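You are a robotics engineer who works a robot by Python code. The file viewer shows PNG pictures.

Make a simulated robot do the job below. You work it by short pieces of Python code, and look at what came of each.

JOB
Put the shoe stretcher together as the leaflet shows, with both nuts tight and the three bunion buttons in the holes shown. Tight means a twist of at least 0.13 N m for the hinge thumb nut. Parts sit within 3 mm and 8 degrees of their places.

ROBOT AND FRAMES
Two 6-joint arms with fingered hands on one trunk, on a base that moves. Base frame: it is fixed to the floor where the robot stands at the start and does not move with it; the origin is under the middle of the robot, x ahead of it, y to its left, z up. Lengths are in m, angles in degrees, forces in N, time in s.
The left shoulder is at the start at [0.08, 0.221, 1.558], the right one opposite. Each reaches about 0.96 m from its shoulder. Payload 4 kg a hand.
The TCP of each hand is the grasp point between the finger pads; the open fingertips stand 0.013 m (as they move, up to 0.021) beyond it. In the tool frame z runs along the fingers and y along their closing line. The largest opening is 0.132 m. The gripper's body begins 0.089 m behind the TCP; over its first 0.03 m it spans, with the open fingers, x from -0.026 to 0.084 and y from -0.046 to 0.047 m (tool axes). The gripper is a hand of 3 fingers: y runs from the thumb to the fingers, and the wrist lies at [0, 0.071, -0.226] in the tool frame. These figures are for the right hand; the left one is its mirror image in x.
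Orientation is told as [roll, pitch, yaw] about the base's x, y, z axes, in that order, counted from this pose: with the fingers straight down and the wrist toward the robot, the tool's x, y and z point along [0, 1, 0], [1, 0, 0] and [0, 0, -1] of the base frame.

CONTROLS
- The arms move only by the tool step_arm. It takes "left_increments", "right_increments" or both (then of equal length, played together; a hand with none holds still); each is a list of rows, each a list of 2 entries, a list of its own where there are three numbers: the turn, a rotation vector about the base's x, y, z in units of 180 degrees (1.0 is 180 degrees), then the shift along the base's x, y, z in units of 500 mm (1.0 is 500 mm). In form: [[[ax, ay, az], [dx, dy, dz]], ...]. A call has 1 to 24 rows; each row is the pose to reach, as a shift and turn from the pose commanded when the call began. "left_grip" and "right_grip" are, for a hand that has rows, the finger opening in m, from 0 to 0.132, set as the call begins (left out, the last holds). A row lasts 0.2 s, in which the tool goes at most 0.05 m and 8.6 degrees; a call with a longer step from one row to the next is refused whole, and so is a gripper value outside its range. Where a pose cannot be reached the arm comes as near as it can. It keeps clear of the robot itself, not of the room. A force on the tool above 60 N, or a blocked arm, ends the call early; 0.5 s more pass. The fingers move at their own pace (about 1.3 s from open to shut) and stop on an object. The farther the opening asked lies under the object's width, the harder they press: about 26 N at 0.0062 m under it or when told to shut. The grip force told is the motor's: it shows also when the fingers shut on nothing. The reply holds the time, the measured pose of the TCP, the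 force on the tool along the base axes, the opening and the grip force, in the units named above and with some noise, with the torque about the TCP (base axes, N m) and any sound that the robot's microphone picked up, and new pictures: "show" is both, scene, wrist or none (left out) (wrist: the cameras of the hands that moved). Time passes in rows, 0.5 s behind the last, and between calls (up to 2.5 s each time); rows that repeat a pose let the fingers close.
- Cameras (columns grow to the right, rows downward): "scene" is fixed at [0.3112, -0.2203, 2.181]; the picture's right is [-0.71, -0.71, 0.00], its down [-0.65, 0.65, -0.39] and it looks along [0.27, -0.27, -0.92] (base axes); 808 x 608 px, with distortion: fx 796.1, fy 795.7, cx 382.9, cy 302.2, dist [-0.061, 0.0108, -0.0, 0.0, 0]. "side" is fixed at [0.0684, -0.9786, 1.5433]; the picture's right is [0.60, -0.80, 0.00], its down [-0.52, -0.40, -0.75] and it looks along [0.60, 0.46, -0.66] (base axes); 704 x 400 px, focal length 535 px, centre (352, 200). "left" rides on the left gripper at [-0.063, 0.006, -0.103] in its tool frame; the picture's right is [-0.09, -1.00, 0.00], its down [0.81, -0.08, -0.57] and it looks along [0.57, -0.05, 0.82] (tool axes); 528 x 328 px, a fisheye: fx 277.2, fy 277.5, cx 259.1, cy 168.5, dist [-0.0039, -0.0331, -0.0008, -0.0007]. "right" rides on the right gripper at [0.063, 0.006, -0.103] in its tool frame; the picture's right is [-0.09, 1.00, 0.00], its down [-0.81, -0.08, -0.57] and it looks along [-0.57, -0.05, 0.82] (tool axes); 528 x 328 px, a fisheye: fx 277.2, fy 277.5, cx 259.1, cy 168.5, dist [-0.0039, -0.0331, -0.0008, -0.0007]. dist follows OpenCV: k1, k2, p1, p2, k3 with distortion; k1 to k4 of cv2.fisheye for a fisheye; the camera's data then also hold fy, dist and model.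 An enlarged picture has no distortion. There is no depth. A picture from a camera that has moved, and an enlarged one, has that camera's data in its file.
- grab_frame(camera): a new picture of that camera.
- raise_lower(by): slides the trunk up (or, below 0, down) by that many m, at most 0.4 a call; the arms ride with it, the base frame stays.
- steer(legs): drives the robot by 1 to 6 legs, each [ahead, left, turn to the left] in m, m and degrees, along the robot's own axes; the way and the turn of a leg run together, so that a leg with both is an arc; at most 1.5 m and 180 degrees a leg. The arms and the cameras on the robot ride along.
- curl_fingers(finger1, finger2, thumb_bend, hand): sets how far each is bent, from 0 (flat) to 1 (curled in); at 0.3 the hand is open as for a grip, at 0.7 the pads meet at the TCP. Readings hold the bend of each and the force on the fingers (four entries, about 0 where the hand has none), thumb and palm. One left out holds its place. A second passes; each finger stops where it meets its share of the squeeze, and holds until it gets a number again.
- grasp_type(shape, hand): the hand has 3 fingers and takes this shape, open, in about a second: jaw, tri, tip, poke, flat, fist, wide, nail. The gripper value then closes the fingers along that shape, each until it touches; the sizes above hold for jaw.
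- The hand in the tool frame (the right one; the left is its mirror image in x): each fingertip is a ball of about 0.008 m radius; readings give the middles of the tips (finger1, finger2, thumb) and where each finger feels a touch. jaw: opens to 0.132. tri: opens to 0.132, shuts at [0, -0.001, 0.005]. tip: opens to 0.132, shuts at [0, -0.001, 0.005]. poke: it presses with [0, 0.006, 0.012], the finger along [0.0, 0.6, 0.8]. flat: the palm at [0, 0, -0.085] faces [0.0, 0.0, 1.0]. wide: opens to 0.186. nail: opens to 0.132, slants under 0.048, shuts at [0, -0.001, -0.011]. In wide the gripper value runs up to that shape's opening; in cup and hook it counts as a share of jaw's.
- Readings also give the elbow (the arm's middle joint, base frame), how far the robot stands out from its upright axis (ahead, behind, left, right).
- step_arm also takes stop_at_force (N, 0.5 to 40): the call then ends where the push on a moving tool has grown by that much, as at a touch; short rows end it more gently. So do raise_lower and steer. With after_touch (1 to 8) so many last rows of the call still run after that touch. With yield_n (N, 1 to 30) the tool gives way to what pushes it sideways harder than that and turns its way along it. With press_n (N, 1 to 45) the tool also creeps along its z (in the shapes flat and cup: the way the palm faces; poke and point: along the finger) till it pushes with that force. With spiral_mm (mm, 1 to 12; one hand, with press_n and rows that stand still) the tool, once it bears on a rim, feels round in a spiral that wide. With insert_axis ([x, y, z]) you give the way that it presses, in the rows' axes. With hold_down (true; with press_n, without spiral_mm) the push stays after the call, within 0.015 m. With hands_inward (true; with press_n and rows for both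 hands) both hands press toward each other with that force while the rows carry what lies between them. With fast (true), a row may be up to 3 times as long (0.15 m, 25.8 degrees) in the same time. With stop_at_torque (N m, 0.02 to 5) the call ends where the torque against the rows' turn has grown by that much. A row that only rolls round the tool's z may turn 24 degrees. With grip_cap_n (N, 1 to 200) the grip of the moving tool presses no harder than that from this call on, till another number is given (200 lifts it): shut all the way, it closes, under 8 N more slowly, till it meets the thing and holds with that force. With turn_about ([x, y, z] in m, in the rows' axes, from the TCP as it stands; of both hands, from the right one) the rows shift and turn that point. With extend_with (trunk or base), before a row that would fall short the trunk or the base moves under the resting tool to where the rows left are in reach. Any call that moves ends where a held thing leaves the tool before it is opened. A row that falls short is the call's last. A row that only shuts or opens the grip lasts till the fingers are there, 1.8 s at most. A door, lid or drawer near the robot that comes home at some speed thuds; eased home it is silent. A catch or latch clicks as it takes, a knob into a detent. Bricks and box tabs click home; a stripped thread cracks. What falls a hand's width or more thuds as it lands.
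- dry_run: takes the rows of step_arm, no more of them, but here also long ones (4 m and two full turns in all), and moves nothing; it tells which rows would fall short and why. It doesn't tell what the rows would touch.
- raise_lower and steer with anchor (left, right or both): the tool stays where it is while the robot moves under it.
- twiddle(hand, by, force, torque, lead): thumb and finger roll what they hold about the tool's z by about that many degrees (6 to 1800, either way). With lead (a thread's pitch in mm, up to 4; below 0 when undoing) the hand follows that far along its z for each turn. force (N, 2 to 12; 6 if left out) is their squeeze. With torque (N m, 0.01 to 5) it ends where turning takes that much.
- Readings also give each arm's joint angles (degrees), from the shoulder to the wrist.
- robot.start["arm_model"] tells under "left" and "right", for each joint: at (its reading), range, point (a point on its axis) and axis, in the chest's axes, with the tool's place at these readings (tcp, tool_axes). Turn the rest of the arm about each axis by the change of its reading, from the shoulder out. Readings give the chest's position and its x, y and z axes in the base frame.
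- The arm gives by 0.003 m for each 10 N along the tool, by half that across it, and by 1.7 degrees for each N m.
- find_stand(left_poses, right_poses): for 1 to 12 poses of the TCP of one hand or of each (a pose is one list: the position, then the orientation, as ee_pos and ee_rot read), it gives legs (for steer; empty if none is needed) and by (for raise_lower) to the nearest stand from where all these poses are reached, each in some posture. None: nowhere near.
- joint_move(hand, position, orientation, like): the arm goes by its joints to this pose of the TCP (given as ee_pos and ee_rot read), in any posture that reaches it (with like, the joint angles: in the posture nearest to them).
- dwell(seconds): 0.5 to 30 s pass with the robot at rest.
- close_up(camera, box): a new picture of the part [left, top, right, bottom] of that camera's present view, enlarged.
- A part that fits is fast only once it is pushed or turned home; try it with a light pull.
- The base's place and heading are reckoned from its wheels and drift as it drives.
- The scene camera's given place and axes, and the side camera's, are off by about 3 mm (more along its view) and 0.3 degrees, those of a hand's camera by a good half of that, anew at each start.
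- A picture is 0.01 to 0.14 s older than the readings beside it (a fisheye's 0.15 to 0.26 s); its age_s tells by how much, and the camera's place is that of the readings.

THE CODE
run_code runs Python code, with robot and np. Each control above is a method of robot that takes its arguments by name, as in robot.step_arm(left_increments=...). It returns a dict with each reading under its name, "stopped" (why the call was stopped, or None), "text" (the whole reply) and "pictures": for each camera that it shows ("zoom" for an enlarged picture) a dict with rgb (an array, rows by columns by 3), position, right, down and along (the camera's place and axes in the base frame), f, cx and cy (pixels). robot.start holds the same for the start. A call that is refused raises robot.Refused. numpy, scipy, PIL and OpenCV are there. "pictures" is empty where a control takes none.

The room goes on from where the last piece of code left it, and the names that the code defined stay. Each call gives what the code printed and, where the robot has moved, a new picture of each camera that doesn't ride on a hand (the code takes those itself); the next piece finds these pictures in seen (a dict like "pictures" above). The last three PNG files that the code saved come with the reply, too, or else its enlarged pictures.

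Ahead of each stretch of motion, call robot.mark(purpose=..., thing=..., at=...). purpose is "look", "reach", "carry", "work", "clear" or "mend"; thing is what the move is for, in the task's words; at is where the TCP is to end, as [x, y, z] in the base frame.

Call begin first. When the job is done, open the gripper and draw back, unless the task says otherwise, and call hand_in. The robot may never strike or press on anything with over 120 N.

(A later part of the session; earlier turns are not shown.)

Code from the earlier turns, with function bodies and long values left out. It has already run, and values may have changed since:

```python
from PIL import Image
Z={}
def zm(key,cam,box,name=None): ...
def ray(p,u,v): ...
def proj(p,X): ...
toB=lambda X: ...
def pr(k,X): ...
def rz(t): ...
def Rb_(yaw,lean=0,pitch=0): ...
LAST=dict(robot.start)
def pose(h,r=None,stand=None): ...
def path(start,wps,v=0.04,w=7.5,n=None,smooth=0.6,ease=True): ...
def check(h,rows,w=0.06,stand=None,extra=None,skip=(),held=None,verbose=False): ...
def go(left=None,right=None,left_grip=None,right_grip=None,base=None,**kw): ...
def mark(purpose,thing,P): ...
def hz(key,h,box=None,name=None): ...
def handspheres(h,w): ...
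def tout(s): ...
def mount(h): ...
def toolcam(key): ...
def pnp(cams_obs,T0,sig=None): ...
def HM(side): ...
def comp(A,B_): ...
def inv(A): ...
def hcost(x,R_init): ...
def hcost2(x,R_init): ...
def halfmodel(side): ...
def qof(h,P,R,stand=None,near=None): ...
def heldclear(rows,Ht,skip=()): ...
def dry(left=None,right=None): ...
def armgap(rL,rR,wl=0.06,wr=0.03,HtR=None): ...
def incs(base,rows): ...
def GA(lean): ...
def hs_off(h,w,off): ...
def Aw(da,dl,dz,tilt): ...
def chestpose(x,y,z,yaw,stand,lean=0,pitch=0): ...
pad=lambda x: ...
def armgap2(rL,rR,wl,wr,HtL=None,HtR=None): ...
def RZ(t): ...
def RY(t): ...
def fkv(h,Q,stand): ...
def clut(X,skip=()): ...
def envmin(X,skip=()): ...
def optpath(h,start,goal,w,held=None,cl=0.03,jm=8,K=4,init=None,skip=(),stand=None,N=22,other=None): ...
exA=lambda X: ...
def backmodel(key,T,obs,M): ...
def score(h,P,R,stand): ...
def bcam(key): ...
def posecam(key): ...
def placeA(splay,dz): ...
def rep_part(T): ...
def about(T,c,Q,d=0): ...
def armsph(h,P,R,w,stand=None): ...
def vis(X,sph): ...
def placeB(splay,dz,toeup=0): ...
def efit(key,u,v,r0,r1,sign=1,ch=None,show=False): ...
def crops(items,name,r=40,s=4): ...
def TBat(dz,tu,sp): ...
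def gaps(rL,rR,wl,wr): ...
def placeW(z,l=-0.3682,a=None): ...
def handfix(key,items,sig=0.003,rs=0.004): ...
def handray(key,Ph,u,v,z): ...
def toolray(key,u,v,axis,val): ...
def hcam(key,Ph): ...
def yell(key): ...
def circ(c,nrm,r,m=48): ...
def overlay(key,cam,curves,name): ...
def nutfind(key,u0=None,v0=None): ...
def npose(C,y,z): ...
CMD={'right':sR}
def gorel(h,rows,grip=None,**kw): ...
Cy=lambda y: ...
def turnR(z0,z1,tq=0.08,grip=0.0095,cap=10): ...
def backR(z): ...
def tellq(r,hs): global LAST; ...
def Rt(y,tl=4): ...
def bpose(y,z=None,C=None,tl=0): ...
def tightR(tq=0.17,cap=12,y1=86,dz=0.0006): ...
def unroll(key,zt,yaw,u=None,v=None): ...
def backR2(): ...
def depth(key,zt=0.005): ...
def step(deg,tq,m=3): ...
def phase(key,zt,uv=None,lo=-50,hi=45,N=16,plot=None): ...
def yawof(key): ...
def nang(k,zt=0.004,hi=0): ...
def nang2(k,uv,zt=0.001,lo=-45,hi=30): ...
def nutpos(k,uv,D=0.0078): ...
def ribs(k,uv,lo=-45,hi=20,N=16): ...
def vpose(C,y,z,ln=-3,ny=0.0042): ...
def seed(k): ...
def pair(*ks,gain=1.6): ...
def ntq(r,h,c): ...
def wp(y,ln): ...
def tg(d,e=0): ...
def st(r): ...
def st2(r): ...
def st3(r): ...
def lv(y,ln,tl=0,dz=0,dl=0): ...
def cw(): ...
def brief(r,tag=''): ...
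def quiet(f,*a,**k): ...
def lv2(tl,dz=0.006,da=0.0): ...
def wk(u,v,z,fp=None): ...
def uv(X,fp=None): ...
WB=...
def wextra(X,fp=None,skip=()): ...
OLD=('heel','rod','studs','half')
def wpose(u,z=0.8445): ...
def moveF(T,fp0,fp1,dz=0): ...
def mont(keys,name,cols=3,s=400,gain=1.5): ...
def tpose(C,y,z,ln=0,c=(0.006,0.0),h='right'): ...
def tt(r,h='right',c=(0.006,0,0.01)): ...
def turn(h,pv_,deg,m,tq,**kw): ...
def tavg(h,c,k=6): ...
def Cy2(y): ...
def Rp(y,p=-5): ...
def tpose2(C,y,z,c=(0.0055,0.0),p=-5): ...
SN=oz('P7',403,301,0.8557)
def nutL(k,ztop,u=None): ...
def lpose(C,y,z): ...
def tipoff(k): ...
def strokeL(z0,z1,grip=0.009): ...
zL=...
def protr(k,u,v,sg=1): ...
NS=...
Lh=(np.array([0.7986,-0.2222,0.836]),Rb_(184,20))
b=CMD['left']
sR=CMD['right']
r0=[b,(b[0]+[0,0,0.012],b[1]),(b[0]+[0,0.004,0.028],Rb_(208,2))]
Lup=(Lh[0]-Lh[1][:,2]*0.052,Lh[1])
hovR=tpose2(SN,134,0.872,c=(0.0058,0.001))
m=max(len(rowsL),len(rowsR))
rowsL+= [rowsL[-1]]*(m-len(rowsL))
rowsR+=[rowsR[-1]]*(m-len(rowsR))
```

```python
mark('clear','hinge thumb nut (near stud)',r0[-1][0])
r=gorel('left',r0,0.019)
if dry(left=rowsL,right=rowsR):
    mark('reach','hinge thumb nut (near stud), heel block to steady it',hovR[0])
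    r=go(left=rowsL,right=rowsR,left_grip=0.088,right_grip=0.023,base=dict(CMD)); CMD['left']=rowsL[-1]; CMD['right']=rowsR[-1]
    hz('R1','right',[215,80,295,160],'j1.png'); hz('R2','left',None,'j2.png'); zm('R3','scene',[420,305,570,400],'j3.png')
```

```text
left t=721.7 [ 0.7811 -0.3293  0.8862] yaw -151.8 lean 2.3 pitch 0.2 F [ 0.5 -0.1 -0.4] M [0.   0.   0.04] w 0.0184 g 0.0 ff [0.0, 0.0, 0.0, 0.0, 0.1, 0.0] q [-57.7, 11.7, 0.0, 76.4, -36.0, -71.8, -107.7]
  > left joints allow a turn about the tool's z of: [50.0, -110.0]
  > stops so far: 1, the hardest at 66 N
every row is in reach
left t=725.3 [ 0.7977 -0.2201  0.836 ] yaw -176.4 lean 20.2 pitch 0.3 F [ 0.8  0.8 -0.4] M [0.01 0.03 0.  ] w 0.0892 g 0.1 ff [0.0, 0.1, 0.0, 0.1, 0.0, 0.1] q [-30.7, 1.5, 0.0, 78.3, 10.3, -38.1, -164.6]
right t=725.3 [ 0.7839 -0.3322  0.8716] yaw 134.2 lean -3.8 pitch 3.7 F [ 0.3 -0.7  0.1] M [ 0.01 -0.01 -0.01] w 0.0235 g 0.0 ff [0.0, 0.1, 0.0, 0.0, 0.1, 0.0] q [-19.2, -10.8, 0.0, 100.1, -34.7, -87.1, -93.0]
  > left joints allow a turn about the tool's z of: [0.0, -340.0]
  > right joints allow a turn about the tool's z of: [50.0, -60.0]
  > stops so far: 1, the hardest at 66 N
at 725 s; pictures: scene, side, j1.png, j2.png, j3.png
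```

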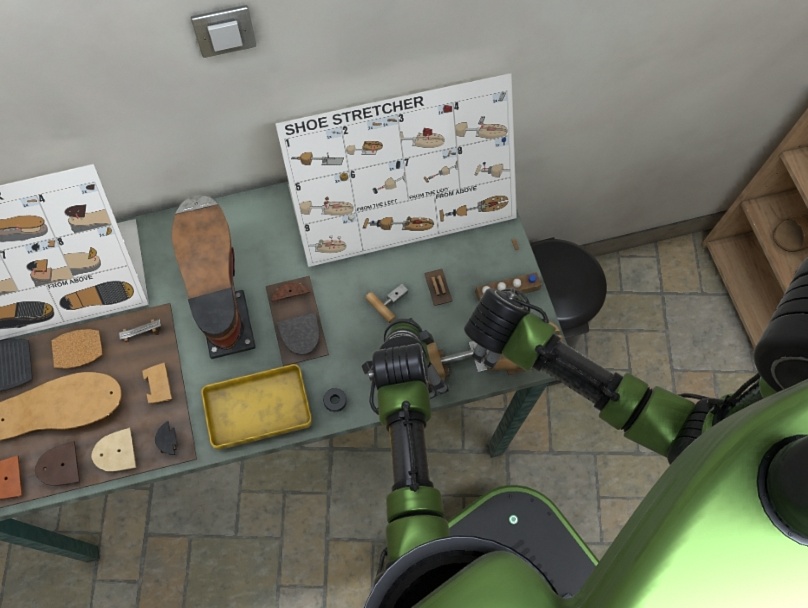

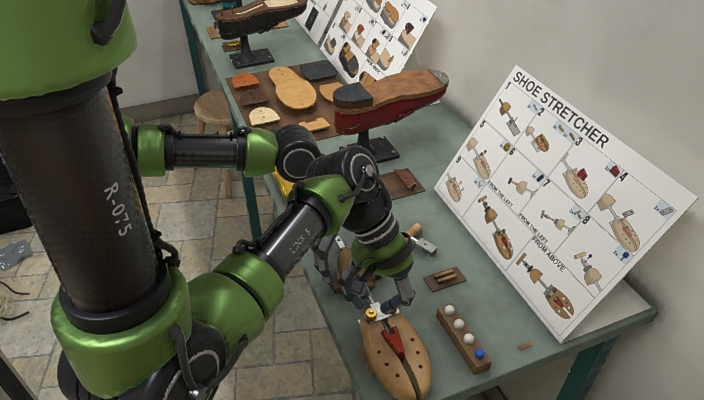

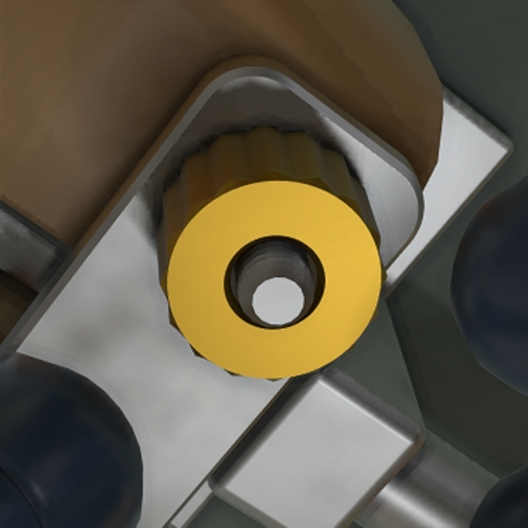

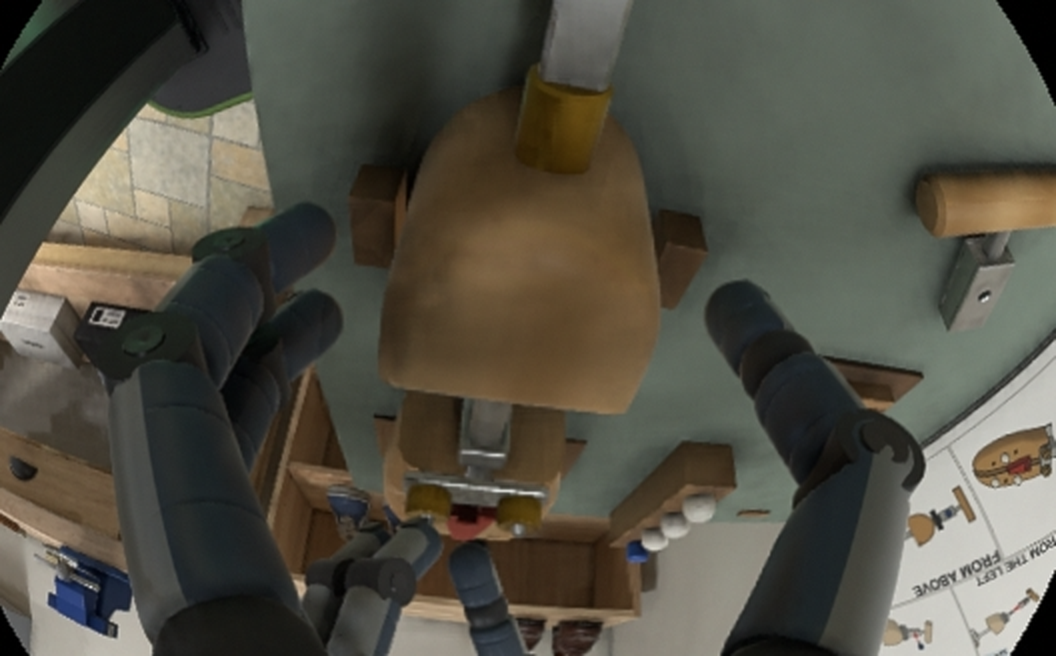

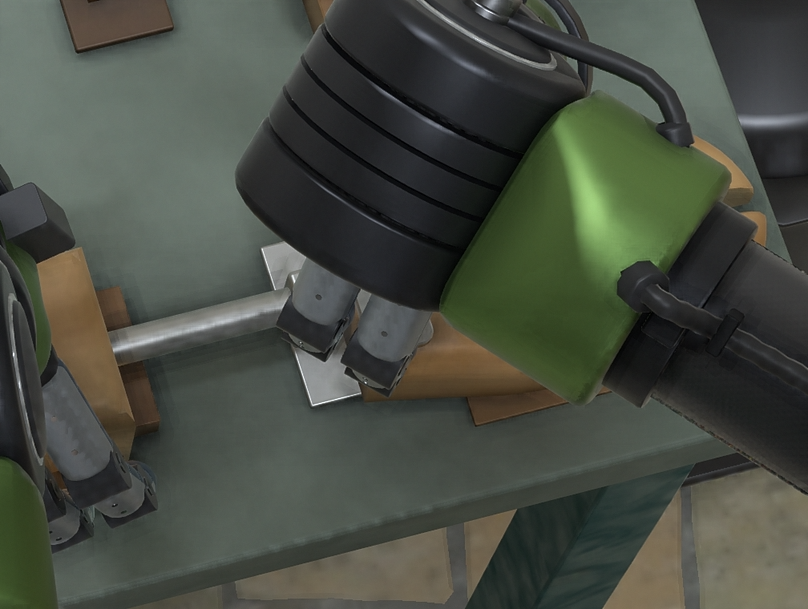

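```python
protr('R1',277,300); c=nutpos('R1',(274,281),0.0080); P,R=pose('right'); CN_=P+R@c; print(c*1000,CN_)
e=efit('R1',274,281,40,60,sign=1,ch=[1,1,-2]); o,d_=ray(toolcam('R1'),e[0],e[1]); up=R.T@np.array([0,0,1.]); c2=o+d_*((0.8525-P[2])-o@up)/(d_@up); print(c2*1000,P+R@c2)
CN_=(CN_+P+R@c2)/2
CMD['right']=pose('right'); CMD['left']=pose('left'); sR=CMD['right']
g=tpose2(CN_,134,0.8568,c=(0.0058,0.001))
rows=[(sR[0]+(g[0]-sR[0])*[f,f,fz],g[1]) for f,fz in ((0.7,0.25),(1,0.6),(1,0.88),(1,1))]
mark('reach','hinge thumb nut (near stud)',g[0])
r=go(left=[CMD['left']]*4,right=rows,left_grip=0.046,base=dict(CMD),grip_cap_n=200); CMD['right']=rows[-1]; tt(r)
hz('R4','right',[225,95,305,175],'j1.png'); u=seed('R4'); ribs('R4',u)
```

```text
R1 protrusion 3.36 mm (277.8, 300.6, 47.2, 51.6, 0.13) (274.1, 281.9, 93.0, 101.7, 0.11)
[ 5.7627 -0.7436 20.8351] [ 0.779  -0.3353  0.8507]
[ 6.5856 -0.6417 19.0828] [ 0.7784 -0.336   0.8525]
left t=726.5 [ 0.798  -0.219   0.8345] yaw -176.5 lean 20.2 pitch 0.5 F [-0.7  1.1  0.3] M [ 0.    0.07 -0.04] w 0.0549 g 25.9 ff [9.1, 13.0, 0.0, 0.0, 22.0, 0.1] q [-30.7, 1.5, 0.0, 78.2, 10.5, -38.1, -164.8]
right t=726.5 [ 0.7849 -0.3326  0.8578] yaw 134.2 lean -3.6 pitch 3.3 F [ 0.8 -0.5  0.3] M [ 0.01 -0.04  0.  ] w 0.0236 g 0.0 ff [0.0, 0.0, 0.1, 0.1, 0.0, 0.0] q [-19.3, -10.6, 0.0, 97.4, -35.2, -85.0, -91.4]
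  > left joints allow a turn about the tool's z of: [0.0, -340.0]
  > right joints allow a turn about the tool's z of: [50.0, -60.0]
  > stops so far: 1, the hardest at 66 N
  tips [[12.0, 19.4, 4.1], [-11.7, 19.4, 4.5], [0.0, -20.8, 3.4]] touch [] bend [0.63, 0.63, 0.63] T -0.005
R4 [5.2 2.9 5.7] rib 15.4 amp 0.27 res 0.03
at 727 s; pictures: scene, side, j1.png
```

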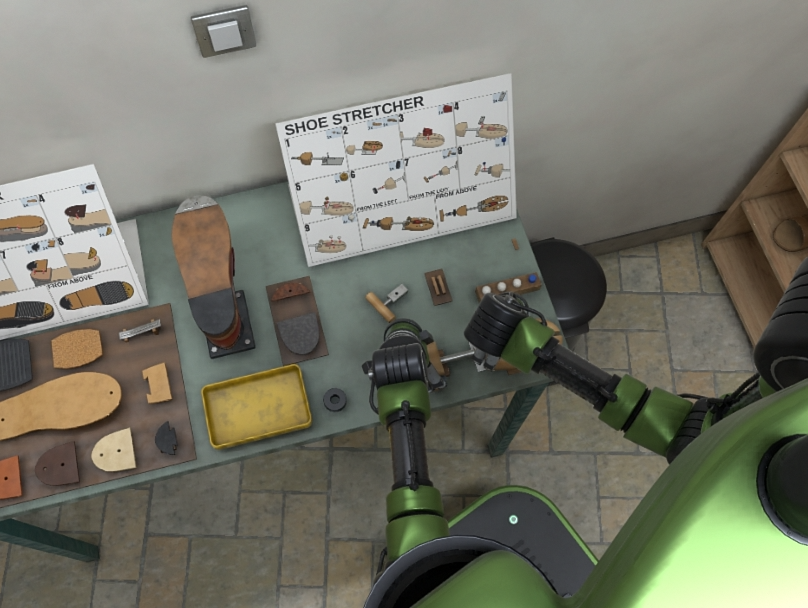

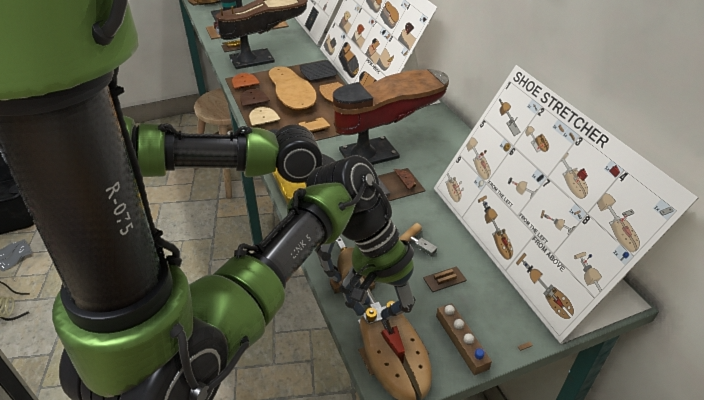

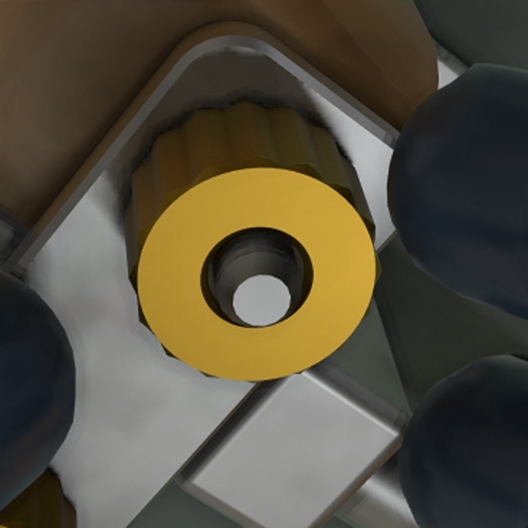

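```python
b=CMD['right']; d=b[1]@np.array([-0.0003,0.0018,0]); d[2]=-0.0014; g=(b[0]+d,b[1])
mark('work','hinge thumb nut (near stud)',g[0])
r=gorel('right',[g]); 
hz('R5','right',[225,95,305,175],None); u=seed('R5'); ribs('R5',u); c=nutpos('R5',u,0.0080); pvN=g[0]+g[1]@c
r=gorel('right',[g]*3,0.0,grip_cap_n=200); tt(r,c=(0.007,0.002,0.008))
hz('R6','right',[225,95,305,175],None); pair('R5','R6')
```

```text
right t=727.0 [ 0.7844 -0.3322  0.8577] yaw 134.2 lean -3.5 pitch 3.1 F [ 0.7 -1.2  3.9] M [-0.05 -0.12 -0.05] w 0.0239 g 0.0 ff [0.0, 0.0, 0.0, 0.0, 0.0, 0.0] q [-19.4, -10.6, 0.0, 97.4, -35.3, -85.0, -91.2]
  > right joints allow a turn about the tool's z of: [50.0, -60.0]
  > stops so far: 1, the hardest at 66 N
R5 [5.2 2.5 5.6] rib 15.5 amp 0.27 res 0.03
right t=728.6 [ 0.7855 -0.3321  0.8584] yaw 134.0 lean -3.3 pitch 3.2 F [ 2.5 -4.   7. ] M [-0.08 -0.01 -0.08] w 0.0002 g 26.1 ff [0.0, 0.1, 0.0, 0.0, 0.0, 0.1] q [-19.5, -10.6, 0.0, 97.4, -35.5, -85.2, -91.2]
  > right joints allow a turn about the tool's z of: [50.0, -60.0]
  > stops so far: 1, the hardest at 66 N
  tips [[11.1, 16.3, 8.0], [-11.6, -2.0, 3.2], [0.1, -13.5, 5.7]] touch [] bend [0.64, 0.74, 0.69] T -0.115
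at 729 s; pictures: scene, side, a.png
```

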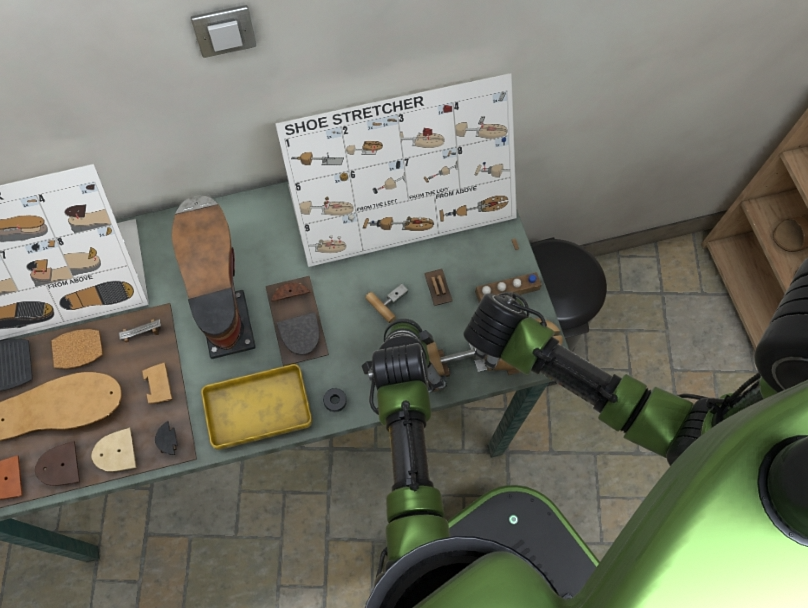

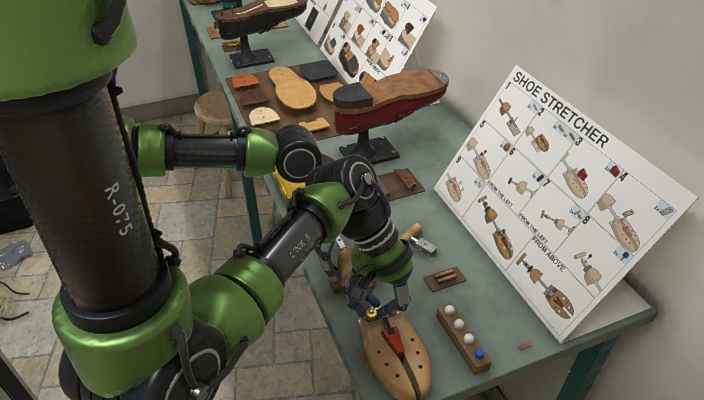

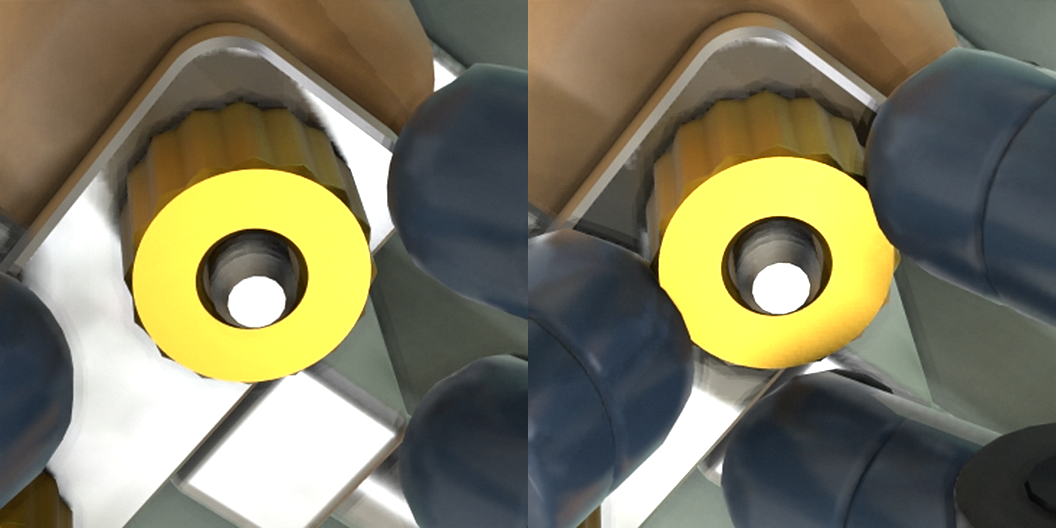

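```python
import inspect
print(pose('right'), CMD['right'], pvN)
```

```text
(array([ 0.7855, -0.3321,  0.8584]), array([[-0.7194, -0.6924, -0.0555],
       [-0.6946,  0.717 ,  0.0578],
       [-0.0003,  0.0802, -0.9968]])) (array([ 0.7829, -0.3311,  0.8554]), array([[-0.7193, -0.692 , -0.0605],
       [-0.6947,  0.7166,  0.0627],
       [ 0.    ,  0.0872, -0.9962]])) [ 0.777  -0.3326  0.8501]
at 729 s; pictures: none, as the robot has not moved
```

```python
hz('n90','right',None,'a.png'); hz('n91','right',[205,75,325,195],'b.png'); zm('n92','side',[350,280,450,400],'c.png')
tt(LAST)
```

```text
  tips [[11.1, 16.3, 8.0], [-11.6, -2.0, 3.2], [0.1, -13.5, 5.7]] touch [[10.5, 7.6, 9.9], None, [2.7, -6.4, 12.4]] bend [0.64, 0.74, 0.69] T -0.108
at 729 s; pictures: a.png, b.png, c.png
```

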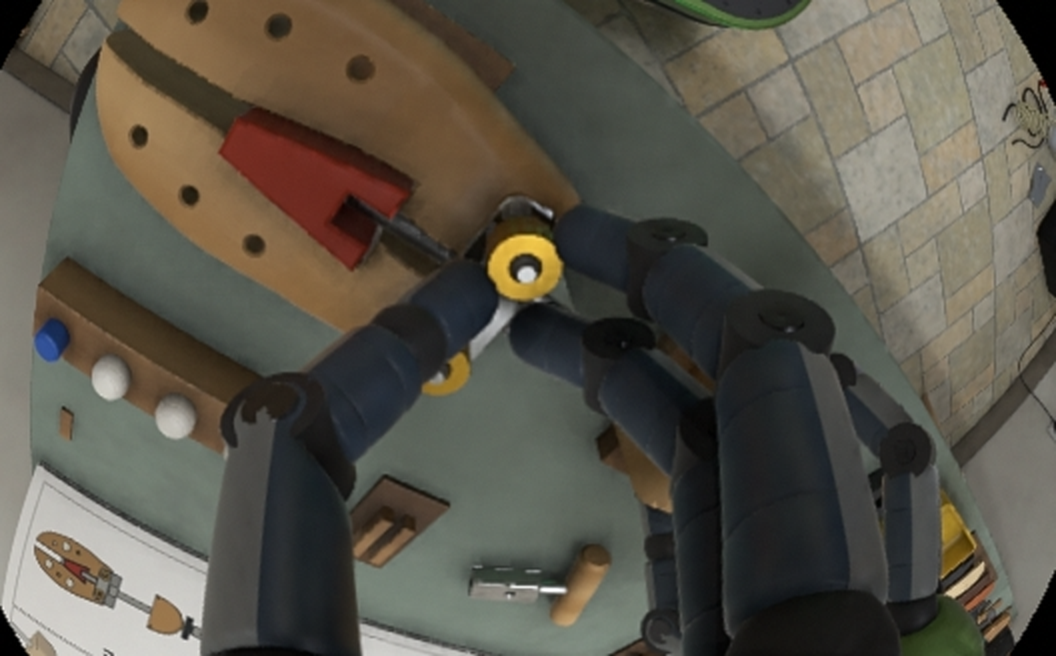

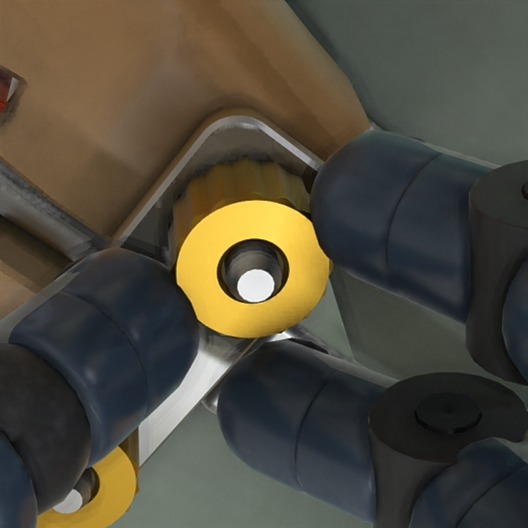

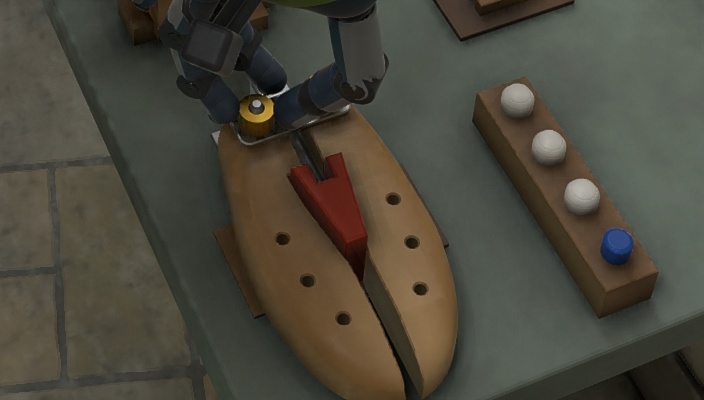

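```python
mark('mend','near thumb nut',CMD['right'][0]+[0,0,0.002])
b=CMD['right']; rows=[(b[0]+np.array([0,0,0.001*k]),b[1]) for k in (1,2)]
r=gorel('right',rows); tt(r)
hz('n93','right',[205,75,325,195],'b.png')
```

```text
right t=729.1 [ 0.7856 -0.3321  0.8581] yaw 134.1 lean -3.5 pitch 3.2 F [ 4.  -2.7  0.9] M [-0.03 -0.06 -0.06] w 0.0002 g 26.1 ff [0.1, 0.0, 0.1, 0.1, 0.0, 0.0] q [-19.5, -10.6, 0.0, 97.5, -35.5, -85.2, -91.1]
  > right joints allow a turn about the tool's z of: [50.0, -60.0]
  > stops so far: 1, the hardest at 66 N
  tips [[11.1, 16.3, 8.0], [-12.0, -1.9, 1.7], [-0.3, -12.9, 5.2]] touch [] bend [0.64, 0.74, 0.69] T -0.088
at 729 s; pictures: scene, side, b.png
```

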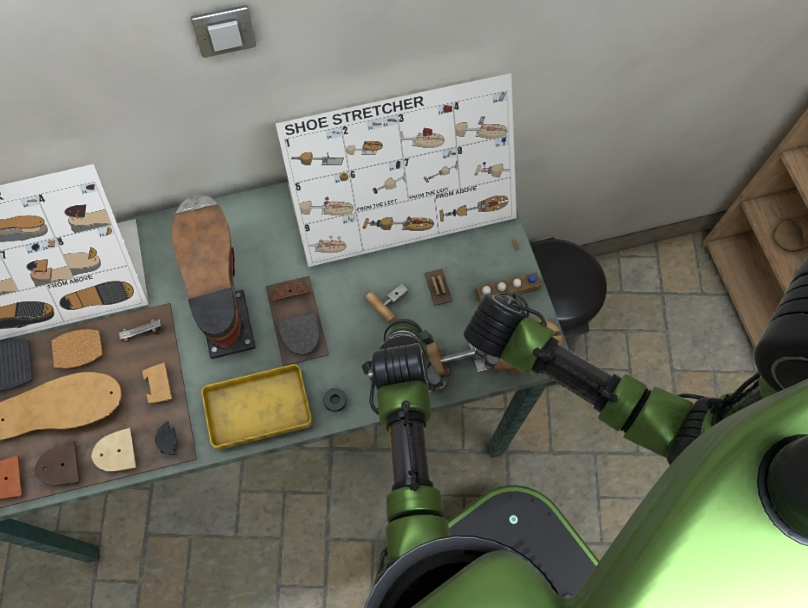

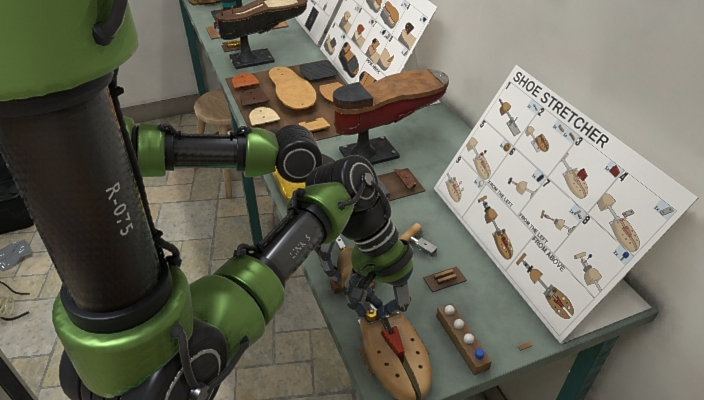

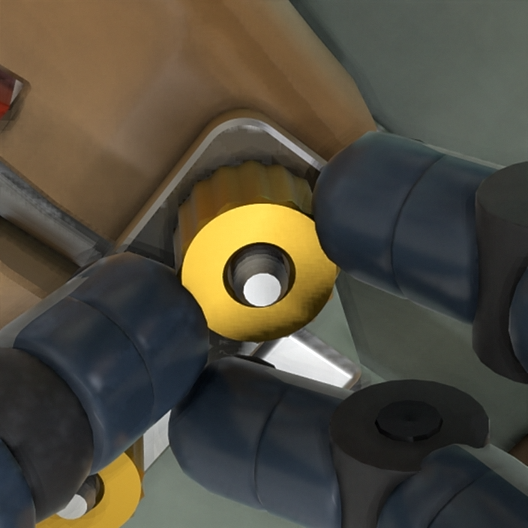

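```python
b=CMD['right']; rows=[(b[0]+np.array([0,0,0.0012]),b[1])]*2
r=gorel('right',rows); tt(r)
hz('n94','right',[205,75,325,195],'b.png'); zm('n95','side',[355,295,405,335],'c.png')
```

```text
right t=730.1 [ 0.7849 -0.3317  0.8617] yaw 134.1 lean -3.6 pitch 3.2 F [ 1.8 -2.1  4. ] M [-0.05 -0.01  0.  ] w 0.0002 g 25.6 ff [17.0, 0.0, 0.1, 0.1, 27.4, 0.0] q [-19.5, -10.6, 0.0, 98.0, -35.3, -85.6, -91.6]
  > right joints allow a turn about the tool's z of: [50.0, -60.0]
  > stops so far: 1, the hardest at 66 N
  tips [[11.9, 11.3, 5.5], [-11.9, -5.0, 0.9], [0.2, -7.1, 3.7]] touch [[9.2, 9.3, 13.1], None, [0.9, -6.7, 8.0]] bend [0.68, 0.76, 0.72] T -0.016
at 730 s; pictures: scene, side, b.png, c.png
```

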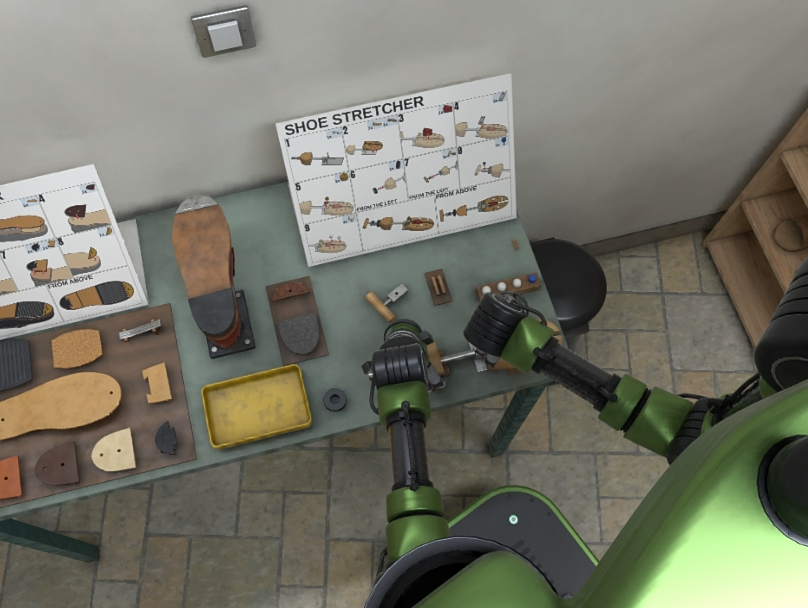

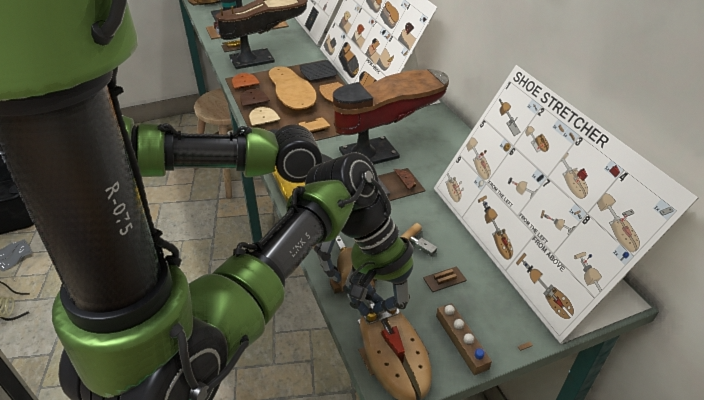

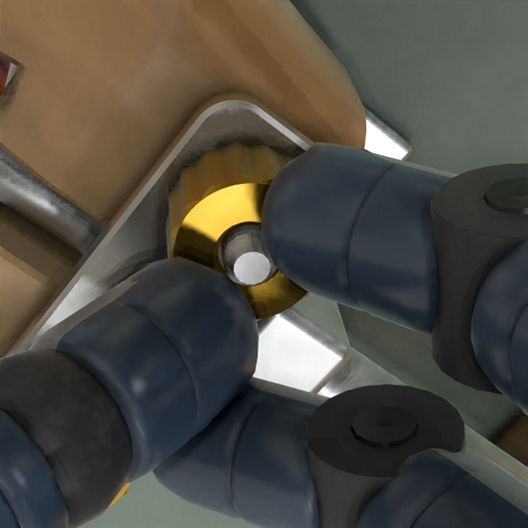

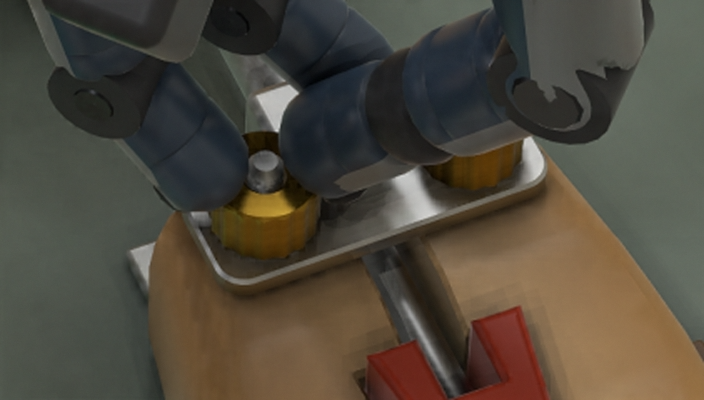

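```python
P,R=pose('right')
o,d=ray(toolcam('n94'),252,268); up=R.T@np.array([0,0,1.])
for ztop in (0.8557,):
    T_=o+d*((ztop-P[2])-o@up)/(d@up); print('stud top in tool',T_*1000,'bench',P+R@T_)
print([k for k in Z.keys()][-60:])
print(CMD['right'][0],pvN)
```

```text
stud top in tool [6.3132 2.295  6.1525] bench [ 0.7785 -0.3341  0.8557]
['M4', 'M5', 'M6', 'M7', 'M8', 'M9', 'M10', 'M11', 'M12', 'M13', 'N1', 'N2', 'N3', 'N4', 'N5', 'N6', 'N7', 'N8', 'N9', 'N10', 'N11', 'N12', 'N13', 'N14', 'O1', 'O2', 'O3', 'N15', 'P1', 'P2', 'P3', 'P4', 'P5', 'P6', 'P7', 'Q1', 'Q2', 'Q3', 'Q4', 'Q5', 'Q6', 'Q7', 'Q8', 'Q9', 'Q10', 'Q11', 'Q12', 'Q13', 'R1', 'R2', 'R3', 'R4', 'R5', 'R6', 'n90', 'n91', 'n92', 'n93', 'n94', 'n95']
[ 0.7829 -0.3311  0.8586] [ 0.777  -0.3326  0.8501]
at 730 s; pictures: none, as the robot has not moved
```

```python
pvN=np.array([0.7772,-0.334,0.8501]); cN=(0.0062,0.002,0.010)
hz('S1','right',[225,95,305,175])
mark('work','near thumb nut',about(CMD['right'],pvN,rz(-14))[0])
r=turn('right',pvN,14,4,0.24); tt(r,c=cN)
hz('S2','right',[225,95,305,175]); pair('S1','S2')
```

```text
right t=731.4 [ 0.7857 -0.3335  0.8615] yaw 120.5 lean -4.4 pitch 2.3 F [ 2.2 -1.7  5.7] M [0.02 0.03 0.1 ] w 0.0002 g 26.5 ff [17.4, 0.0, 0.0, 0.0, 29.4, 0.0] q [-19.0, -9.0, 0.0, 96.6, -34.7, -93.1, -80.7]
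  > right joints allow a turn about the tool's z of: [40.0, -80.0]
  > stops so far: 1, the hardest at 66 N
  tips [[11.9, 11.3, 5.5], [-11.9, -5.0, 0.9], [0.2, -7.1, 3.7]] touch [[9.5, 8.9, 13.3], None, [0.0, -7.2, 9.1]] bend [0.68, 0.76, 0.72] T 0.087
at 731 s; pictures: scene, side, a.png
```

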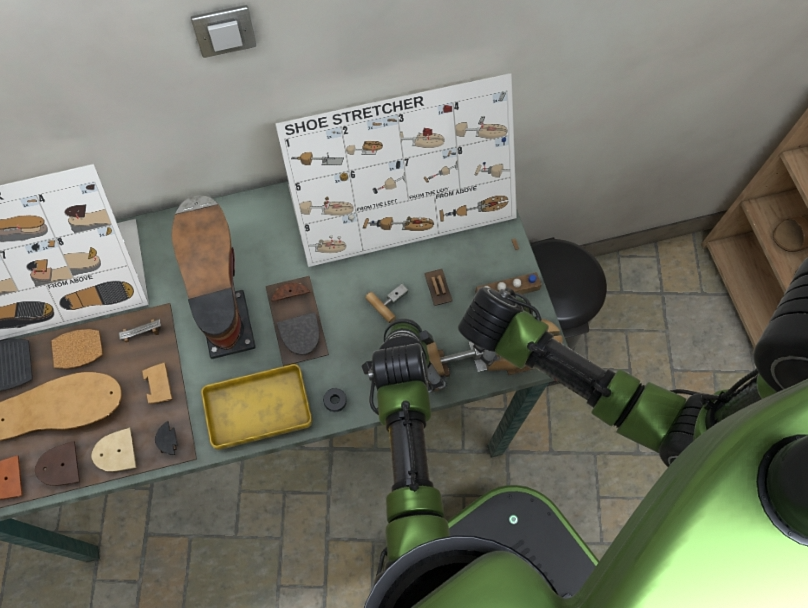

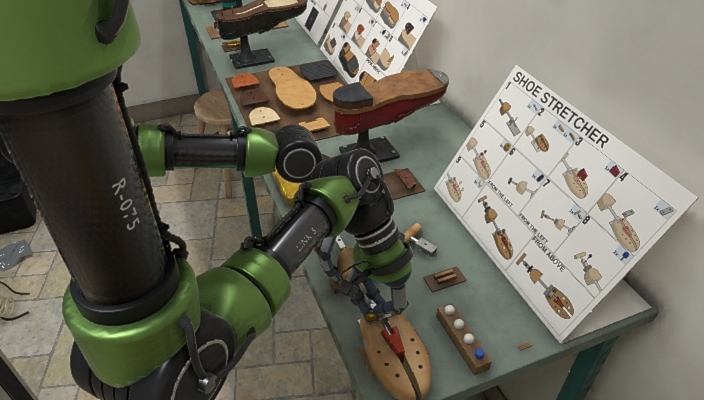

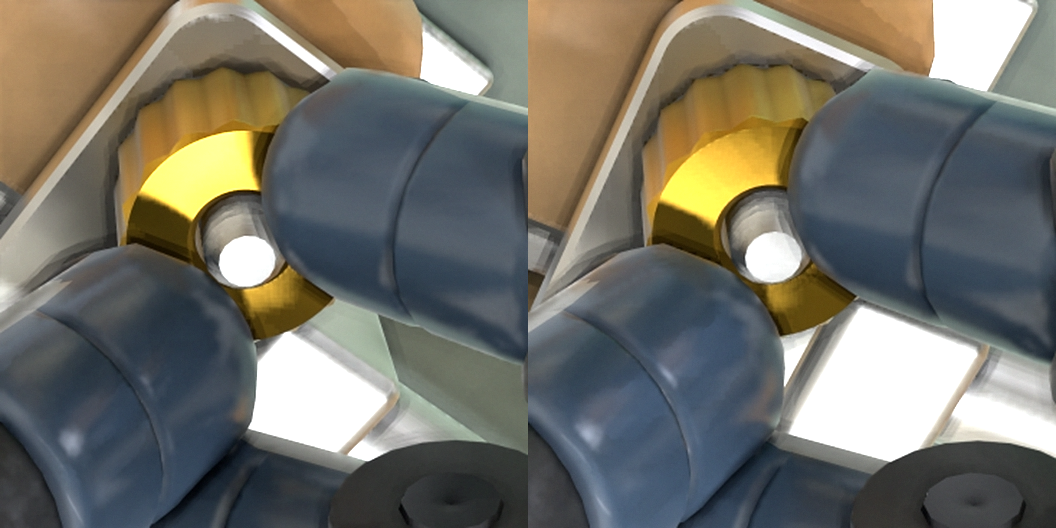

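```python
W=Image.new('RGB',(1000,700))
for i,k in enumerate(['S1','S2']):
    im=Z[k]['rgb'][40:180,110:330].astype(float); im=np.clip((im-im.min())/(np.percentile(im,70)-im.min())*170,0,255).astype(np.uint8)
    W.paste(Image.fromarray(im).resize((550,350),Image.LANCZOS),(0,i*350))
for i,k in enumerate(['Q5','Q12']):
    W.paste(Image.fromarray(Z[k]['rgb']).resize((350,350)),(600,i*350))
W.save('a.png')
```

```text
at 731 s; pictures: a.png
```

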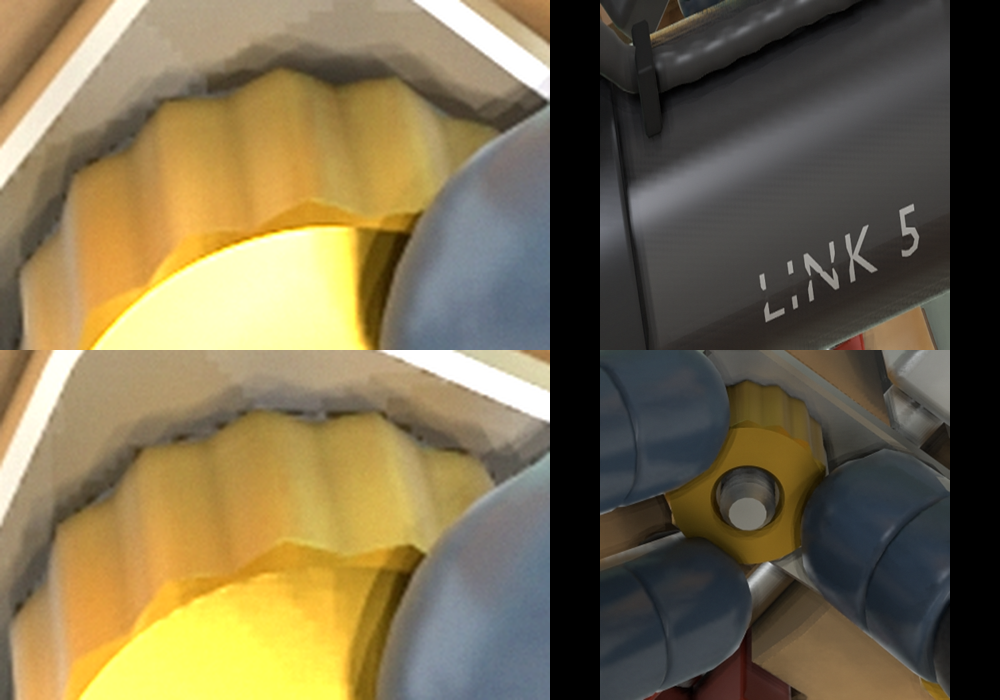

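```python
mark('work','near thumb nut',about(CMD['right'],pvN,rz(-16))[0])
r=turn('right',pvN,16,4,0.2); tt(r,c=cN)
hz('S3','right',[225,95,305,175])
def ribview(*ks):
    W=Image.new('RGB',(550,350*len(ks)))
    for i,k in enumerate(ks):
        im=Z[k]['rgb'][40:180,110:330].astype(float); im=np.clip((im-im.min())/(np.percentile(im,70)-im.min())*170,0,255).astype(np.uint8)
        W.paste(Image.fromarray(im).resize((550,350),Image.LANCZOS),(0,i*350))
    W.save('b.png')
pair('S2','S3'); ribview('S2','S3')
```

```text
right t=732.7 [ 0.7867 -0.336   0.8629] yaw 104.4 lean -4.9 pitch 1.0 F [ 2.7 -3.3  5.9] M [0.02 0.01 0.11] w 0.0002 g 25.7 ff [17.9, 0.0, 0.0, 0.0, 30.4, 0.0] q [-17.9, -6.9, 0.0, 94.7, -32.4, -101.6, -68.3]
  > right joints allow a turn about the tool's z of: [30.0, -90.0]
  > stops so far: 1, the hardest at 66 N
  tips [[11.9, 11.3, 5.5], [-11.9, -5.0, 0.9], [0.2, -7.1, 3.7]] touch [[9.2, 9.1, 13.4], None, [0.5, -6.8, 9.0]] bend [0.68, 0.76, 0.72] T 0.092
at 733 s; pictures: scene, side, a.png, b.png
```

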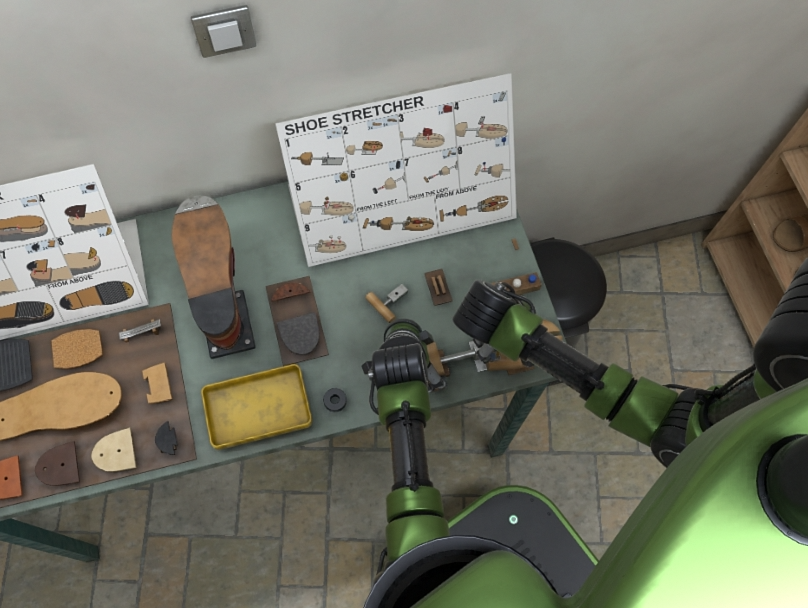

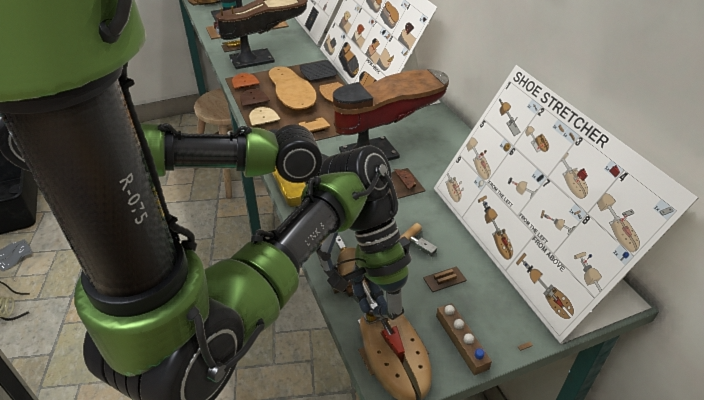

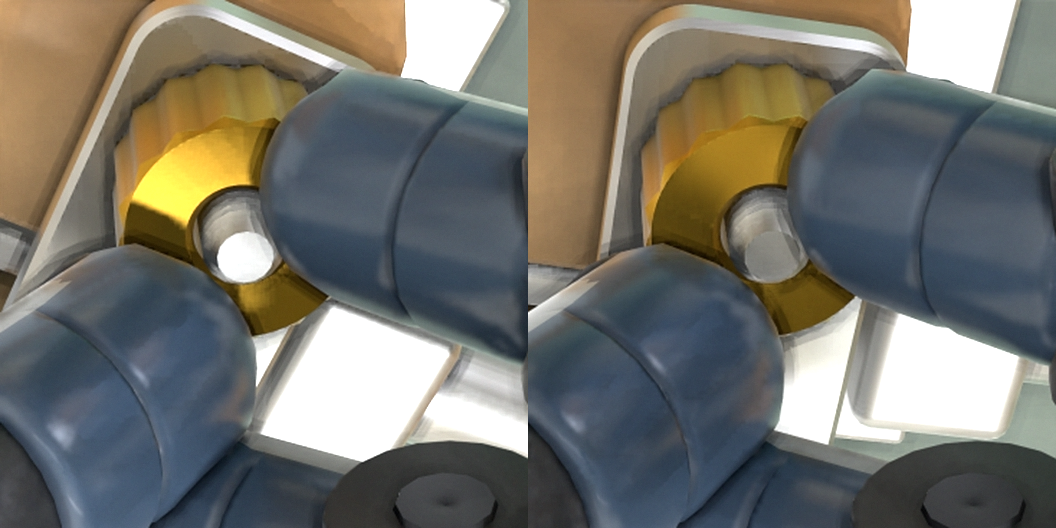

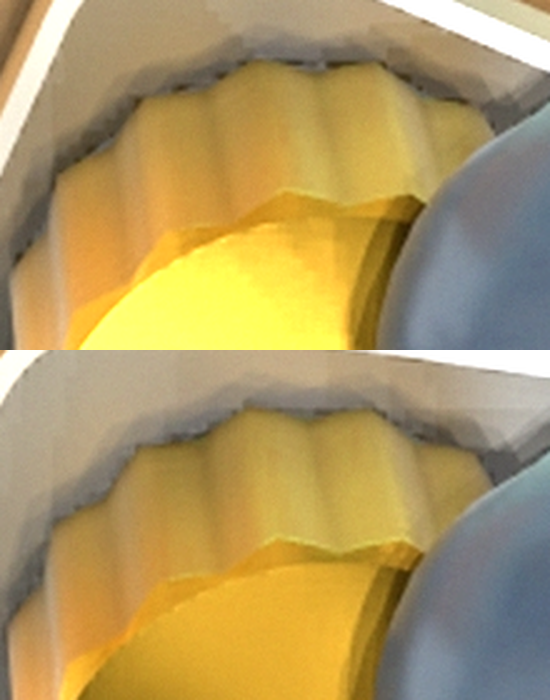

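```python
mark('work','near thumb nut',about(CMD['right'],pvN,rz(-16))[0])
r=turn('right',pvN,16,4,0.2); tt(r,c=cN)
hz('S4','right',[225,95,305,175]); pair('S3','S4'); ribview('S3','S4')
```

```text
right t=733.9 [ 0.7867 -0.3362  0.8608] yaw 88.3 lean -4.8 pitch -0.6 F [ 4.9 -2.4  5.8] M [-0.02 -0.03  0.15] w 0.0002 g 26.1 ff [19.3, 0.0, 0.0, 0.0, 31.6, 0.0] q [-16.6, -5.4, 0.0, 93.2, -28.4, -108.9, -55.0]
  > right joints allow a turn about the tool's z of: [10.0, -110.0]
  > stops so far: 1, the hardest at 66 N
  tips [[11.9, 11.3, 5.5], [-11.9, -5.0, 0.9], [0.2, -7.1, 3.7]] touch [[10.6, 9.0, 12.8], None, [2.1, -7.2, 9.7]] bend [0.68, 0.76, 0.72] T 0.150
at 734 s; pictures: scene, side, a.png, b.png
```

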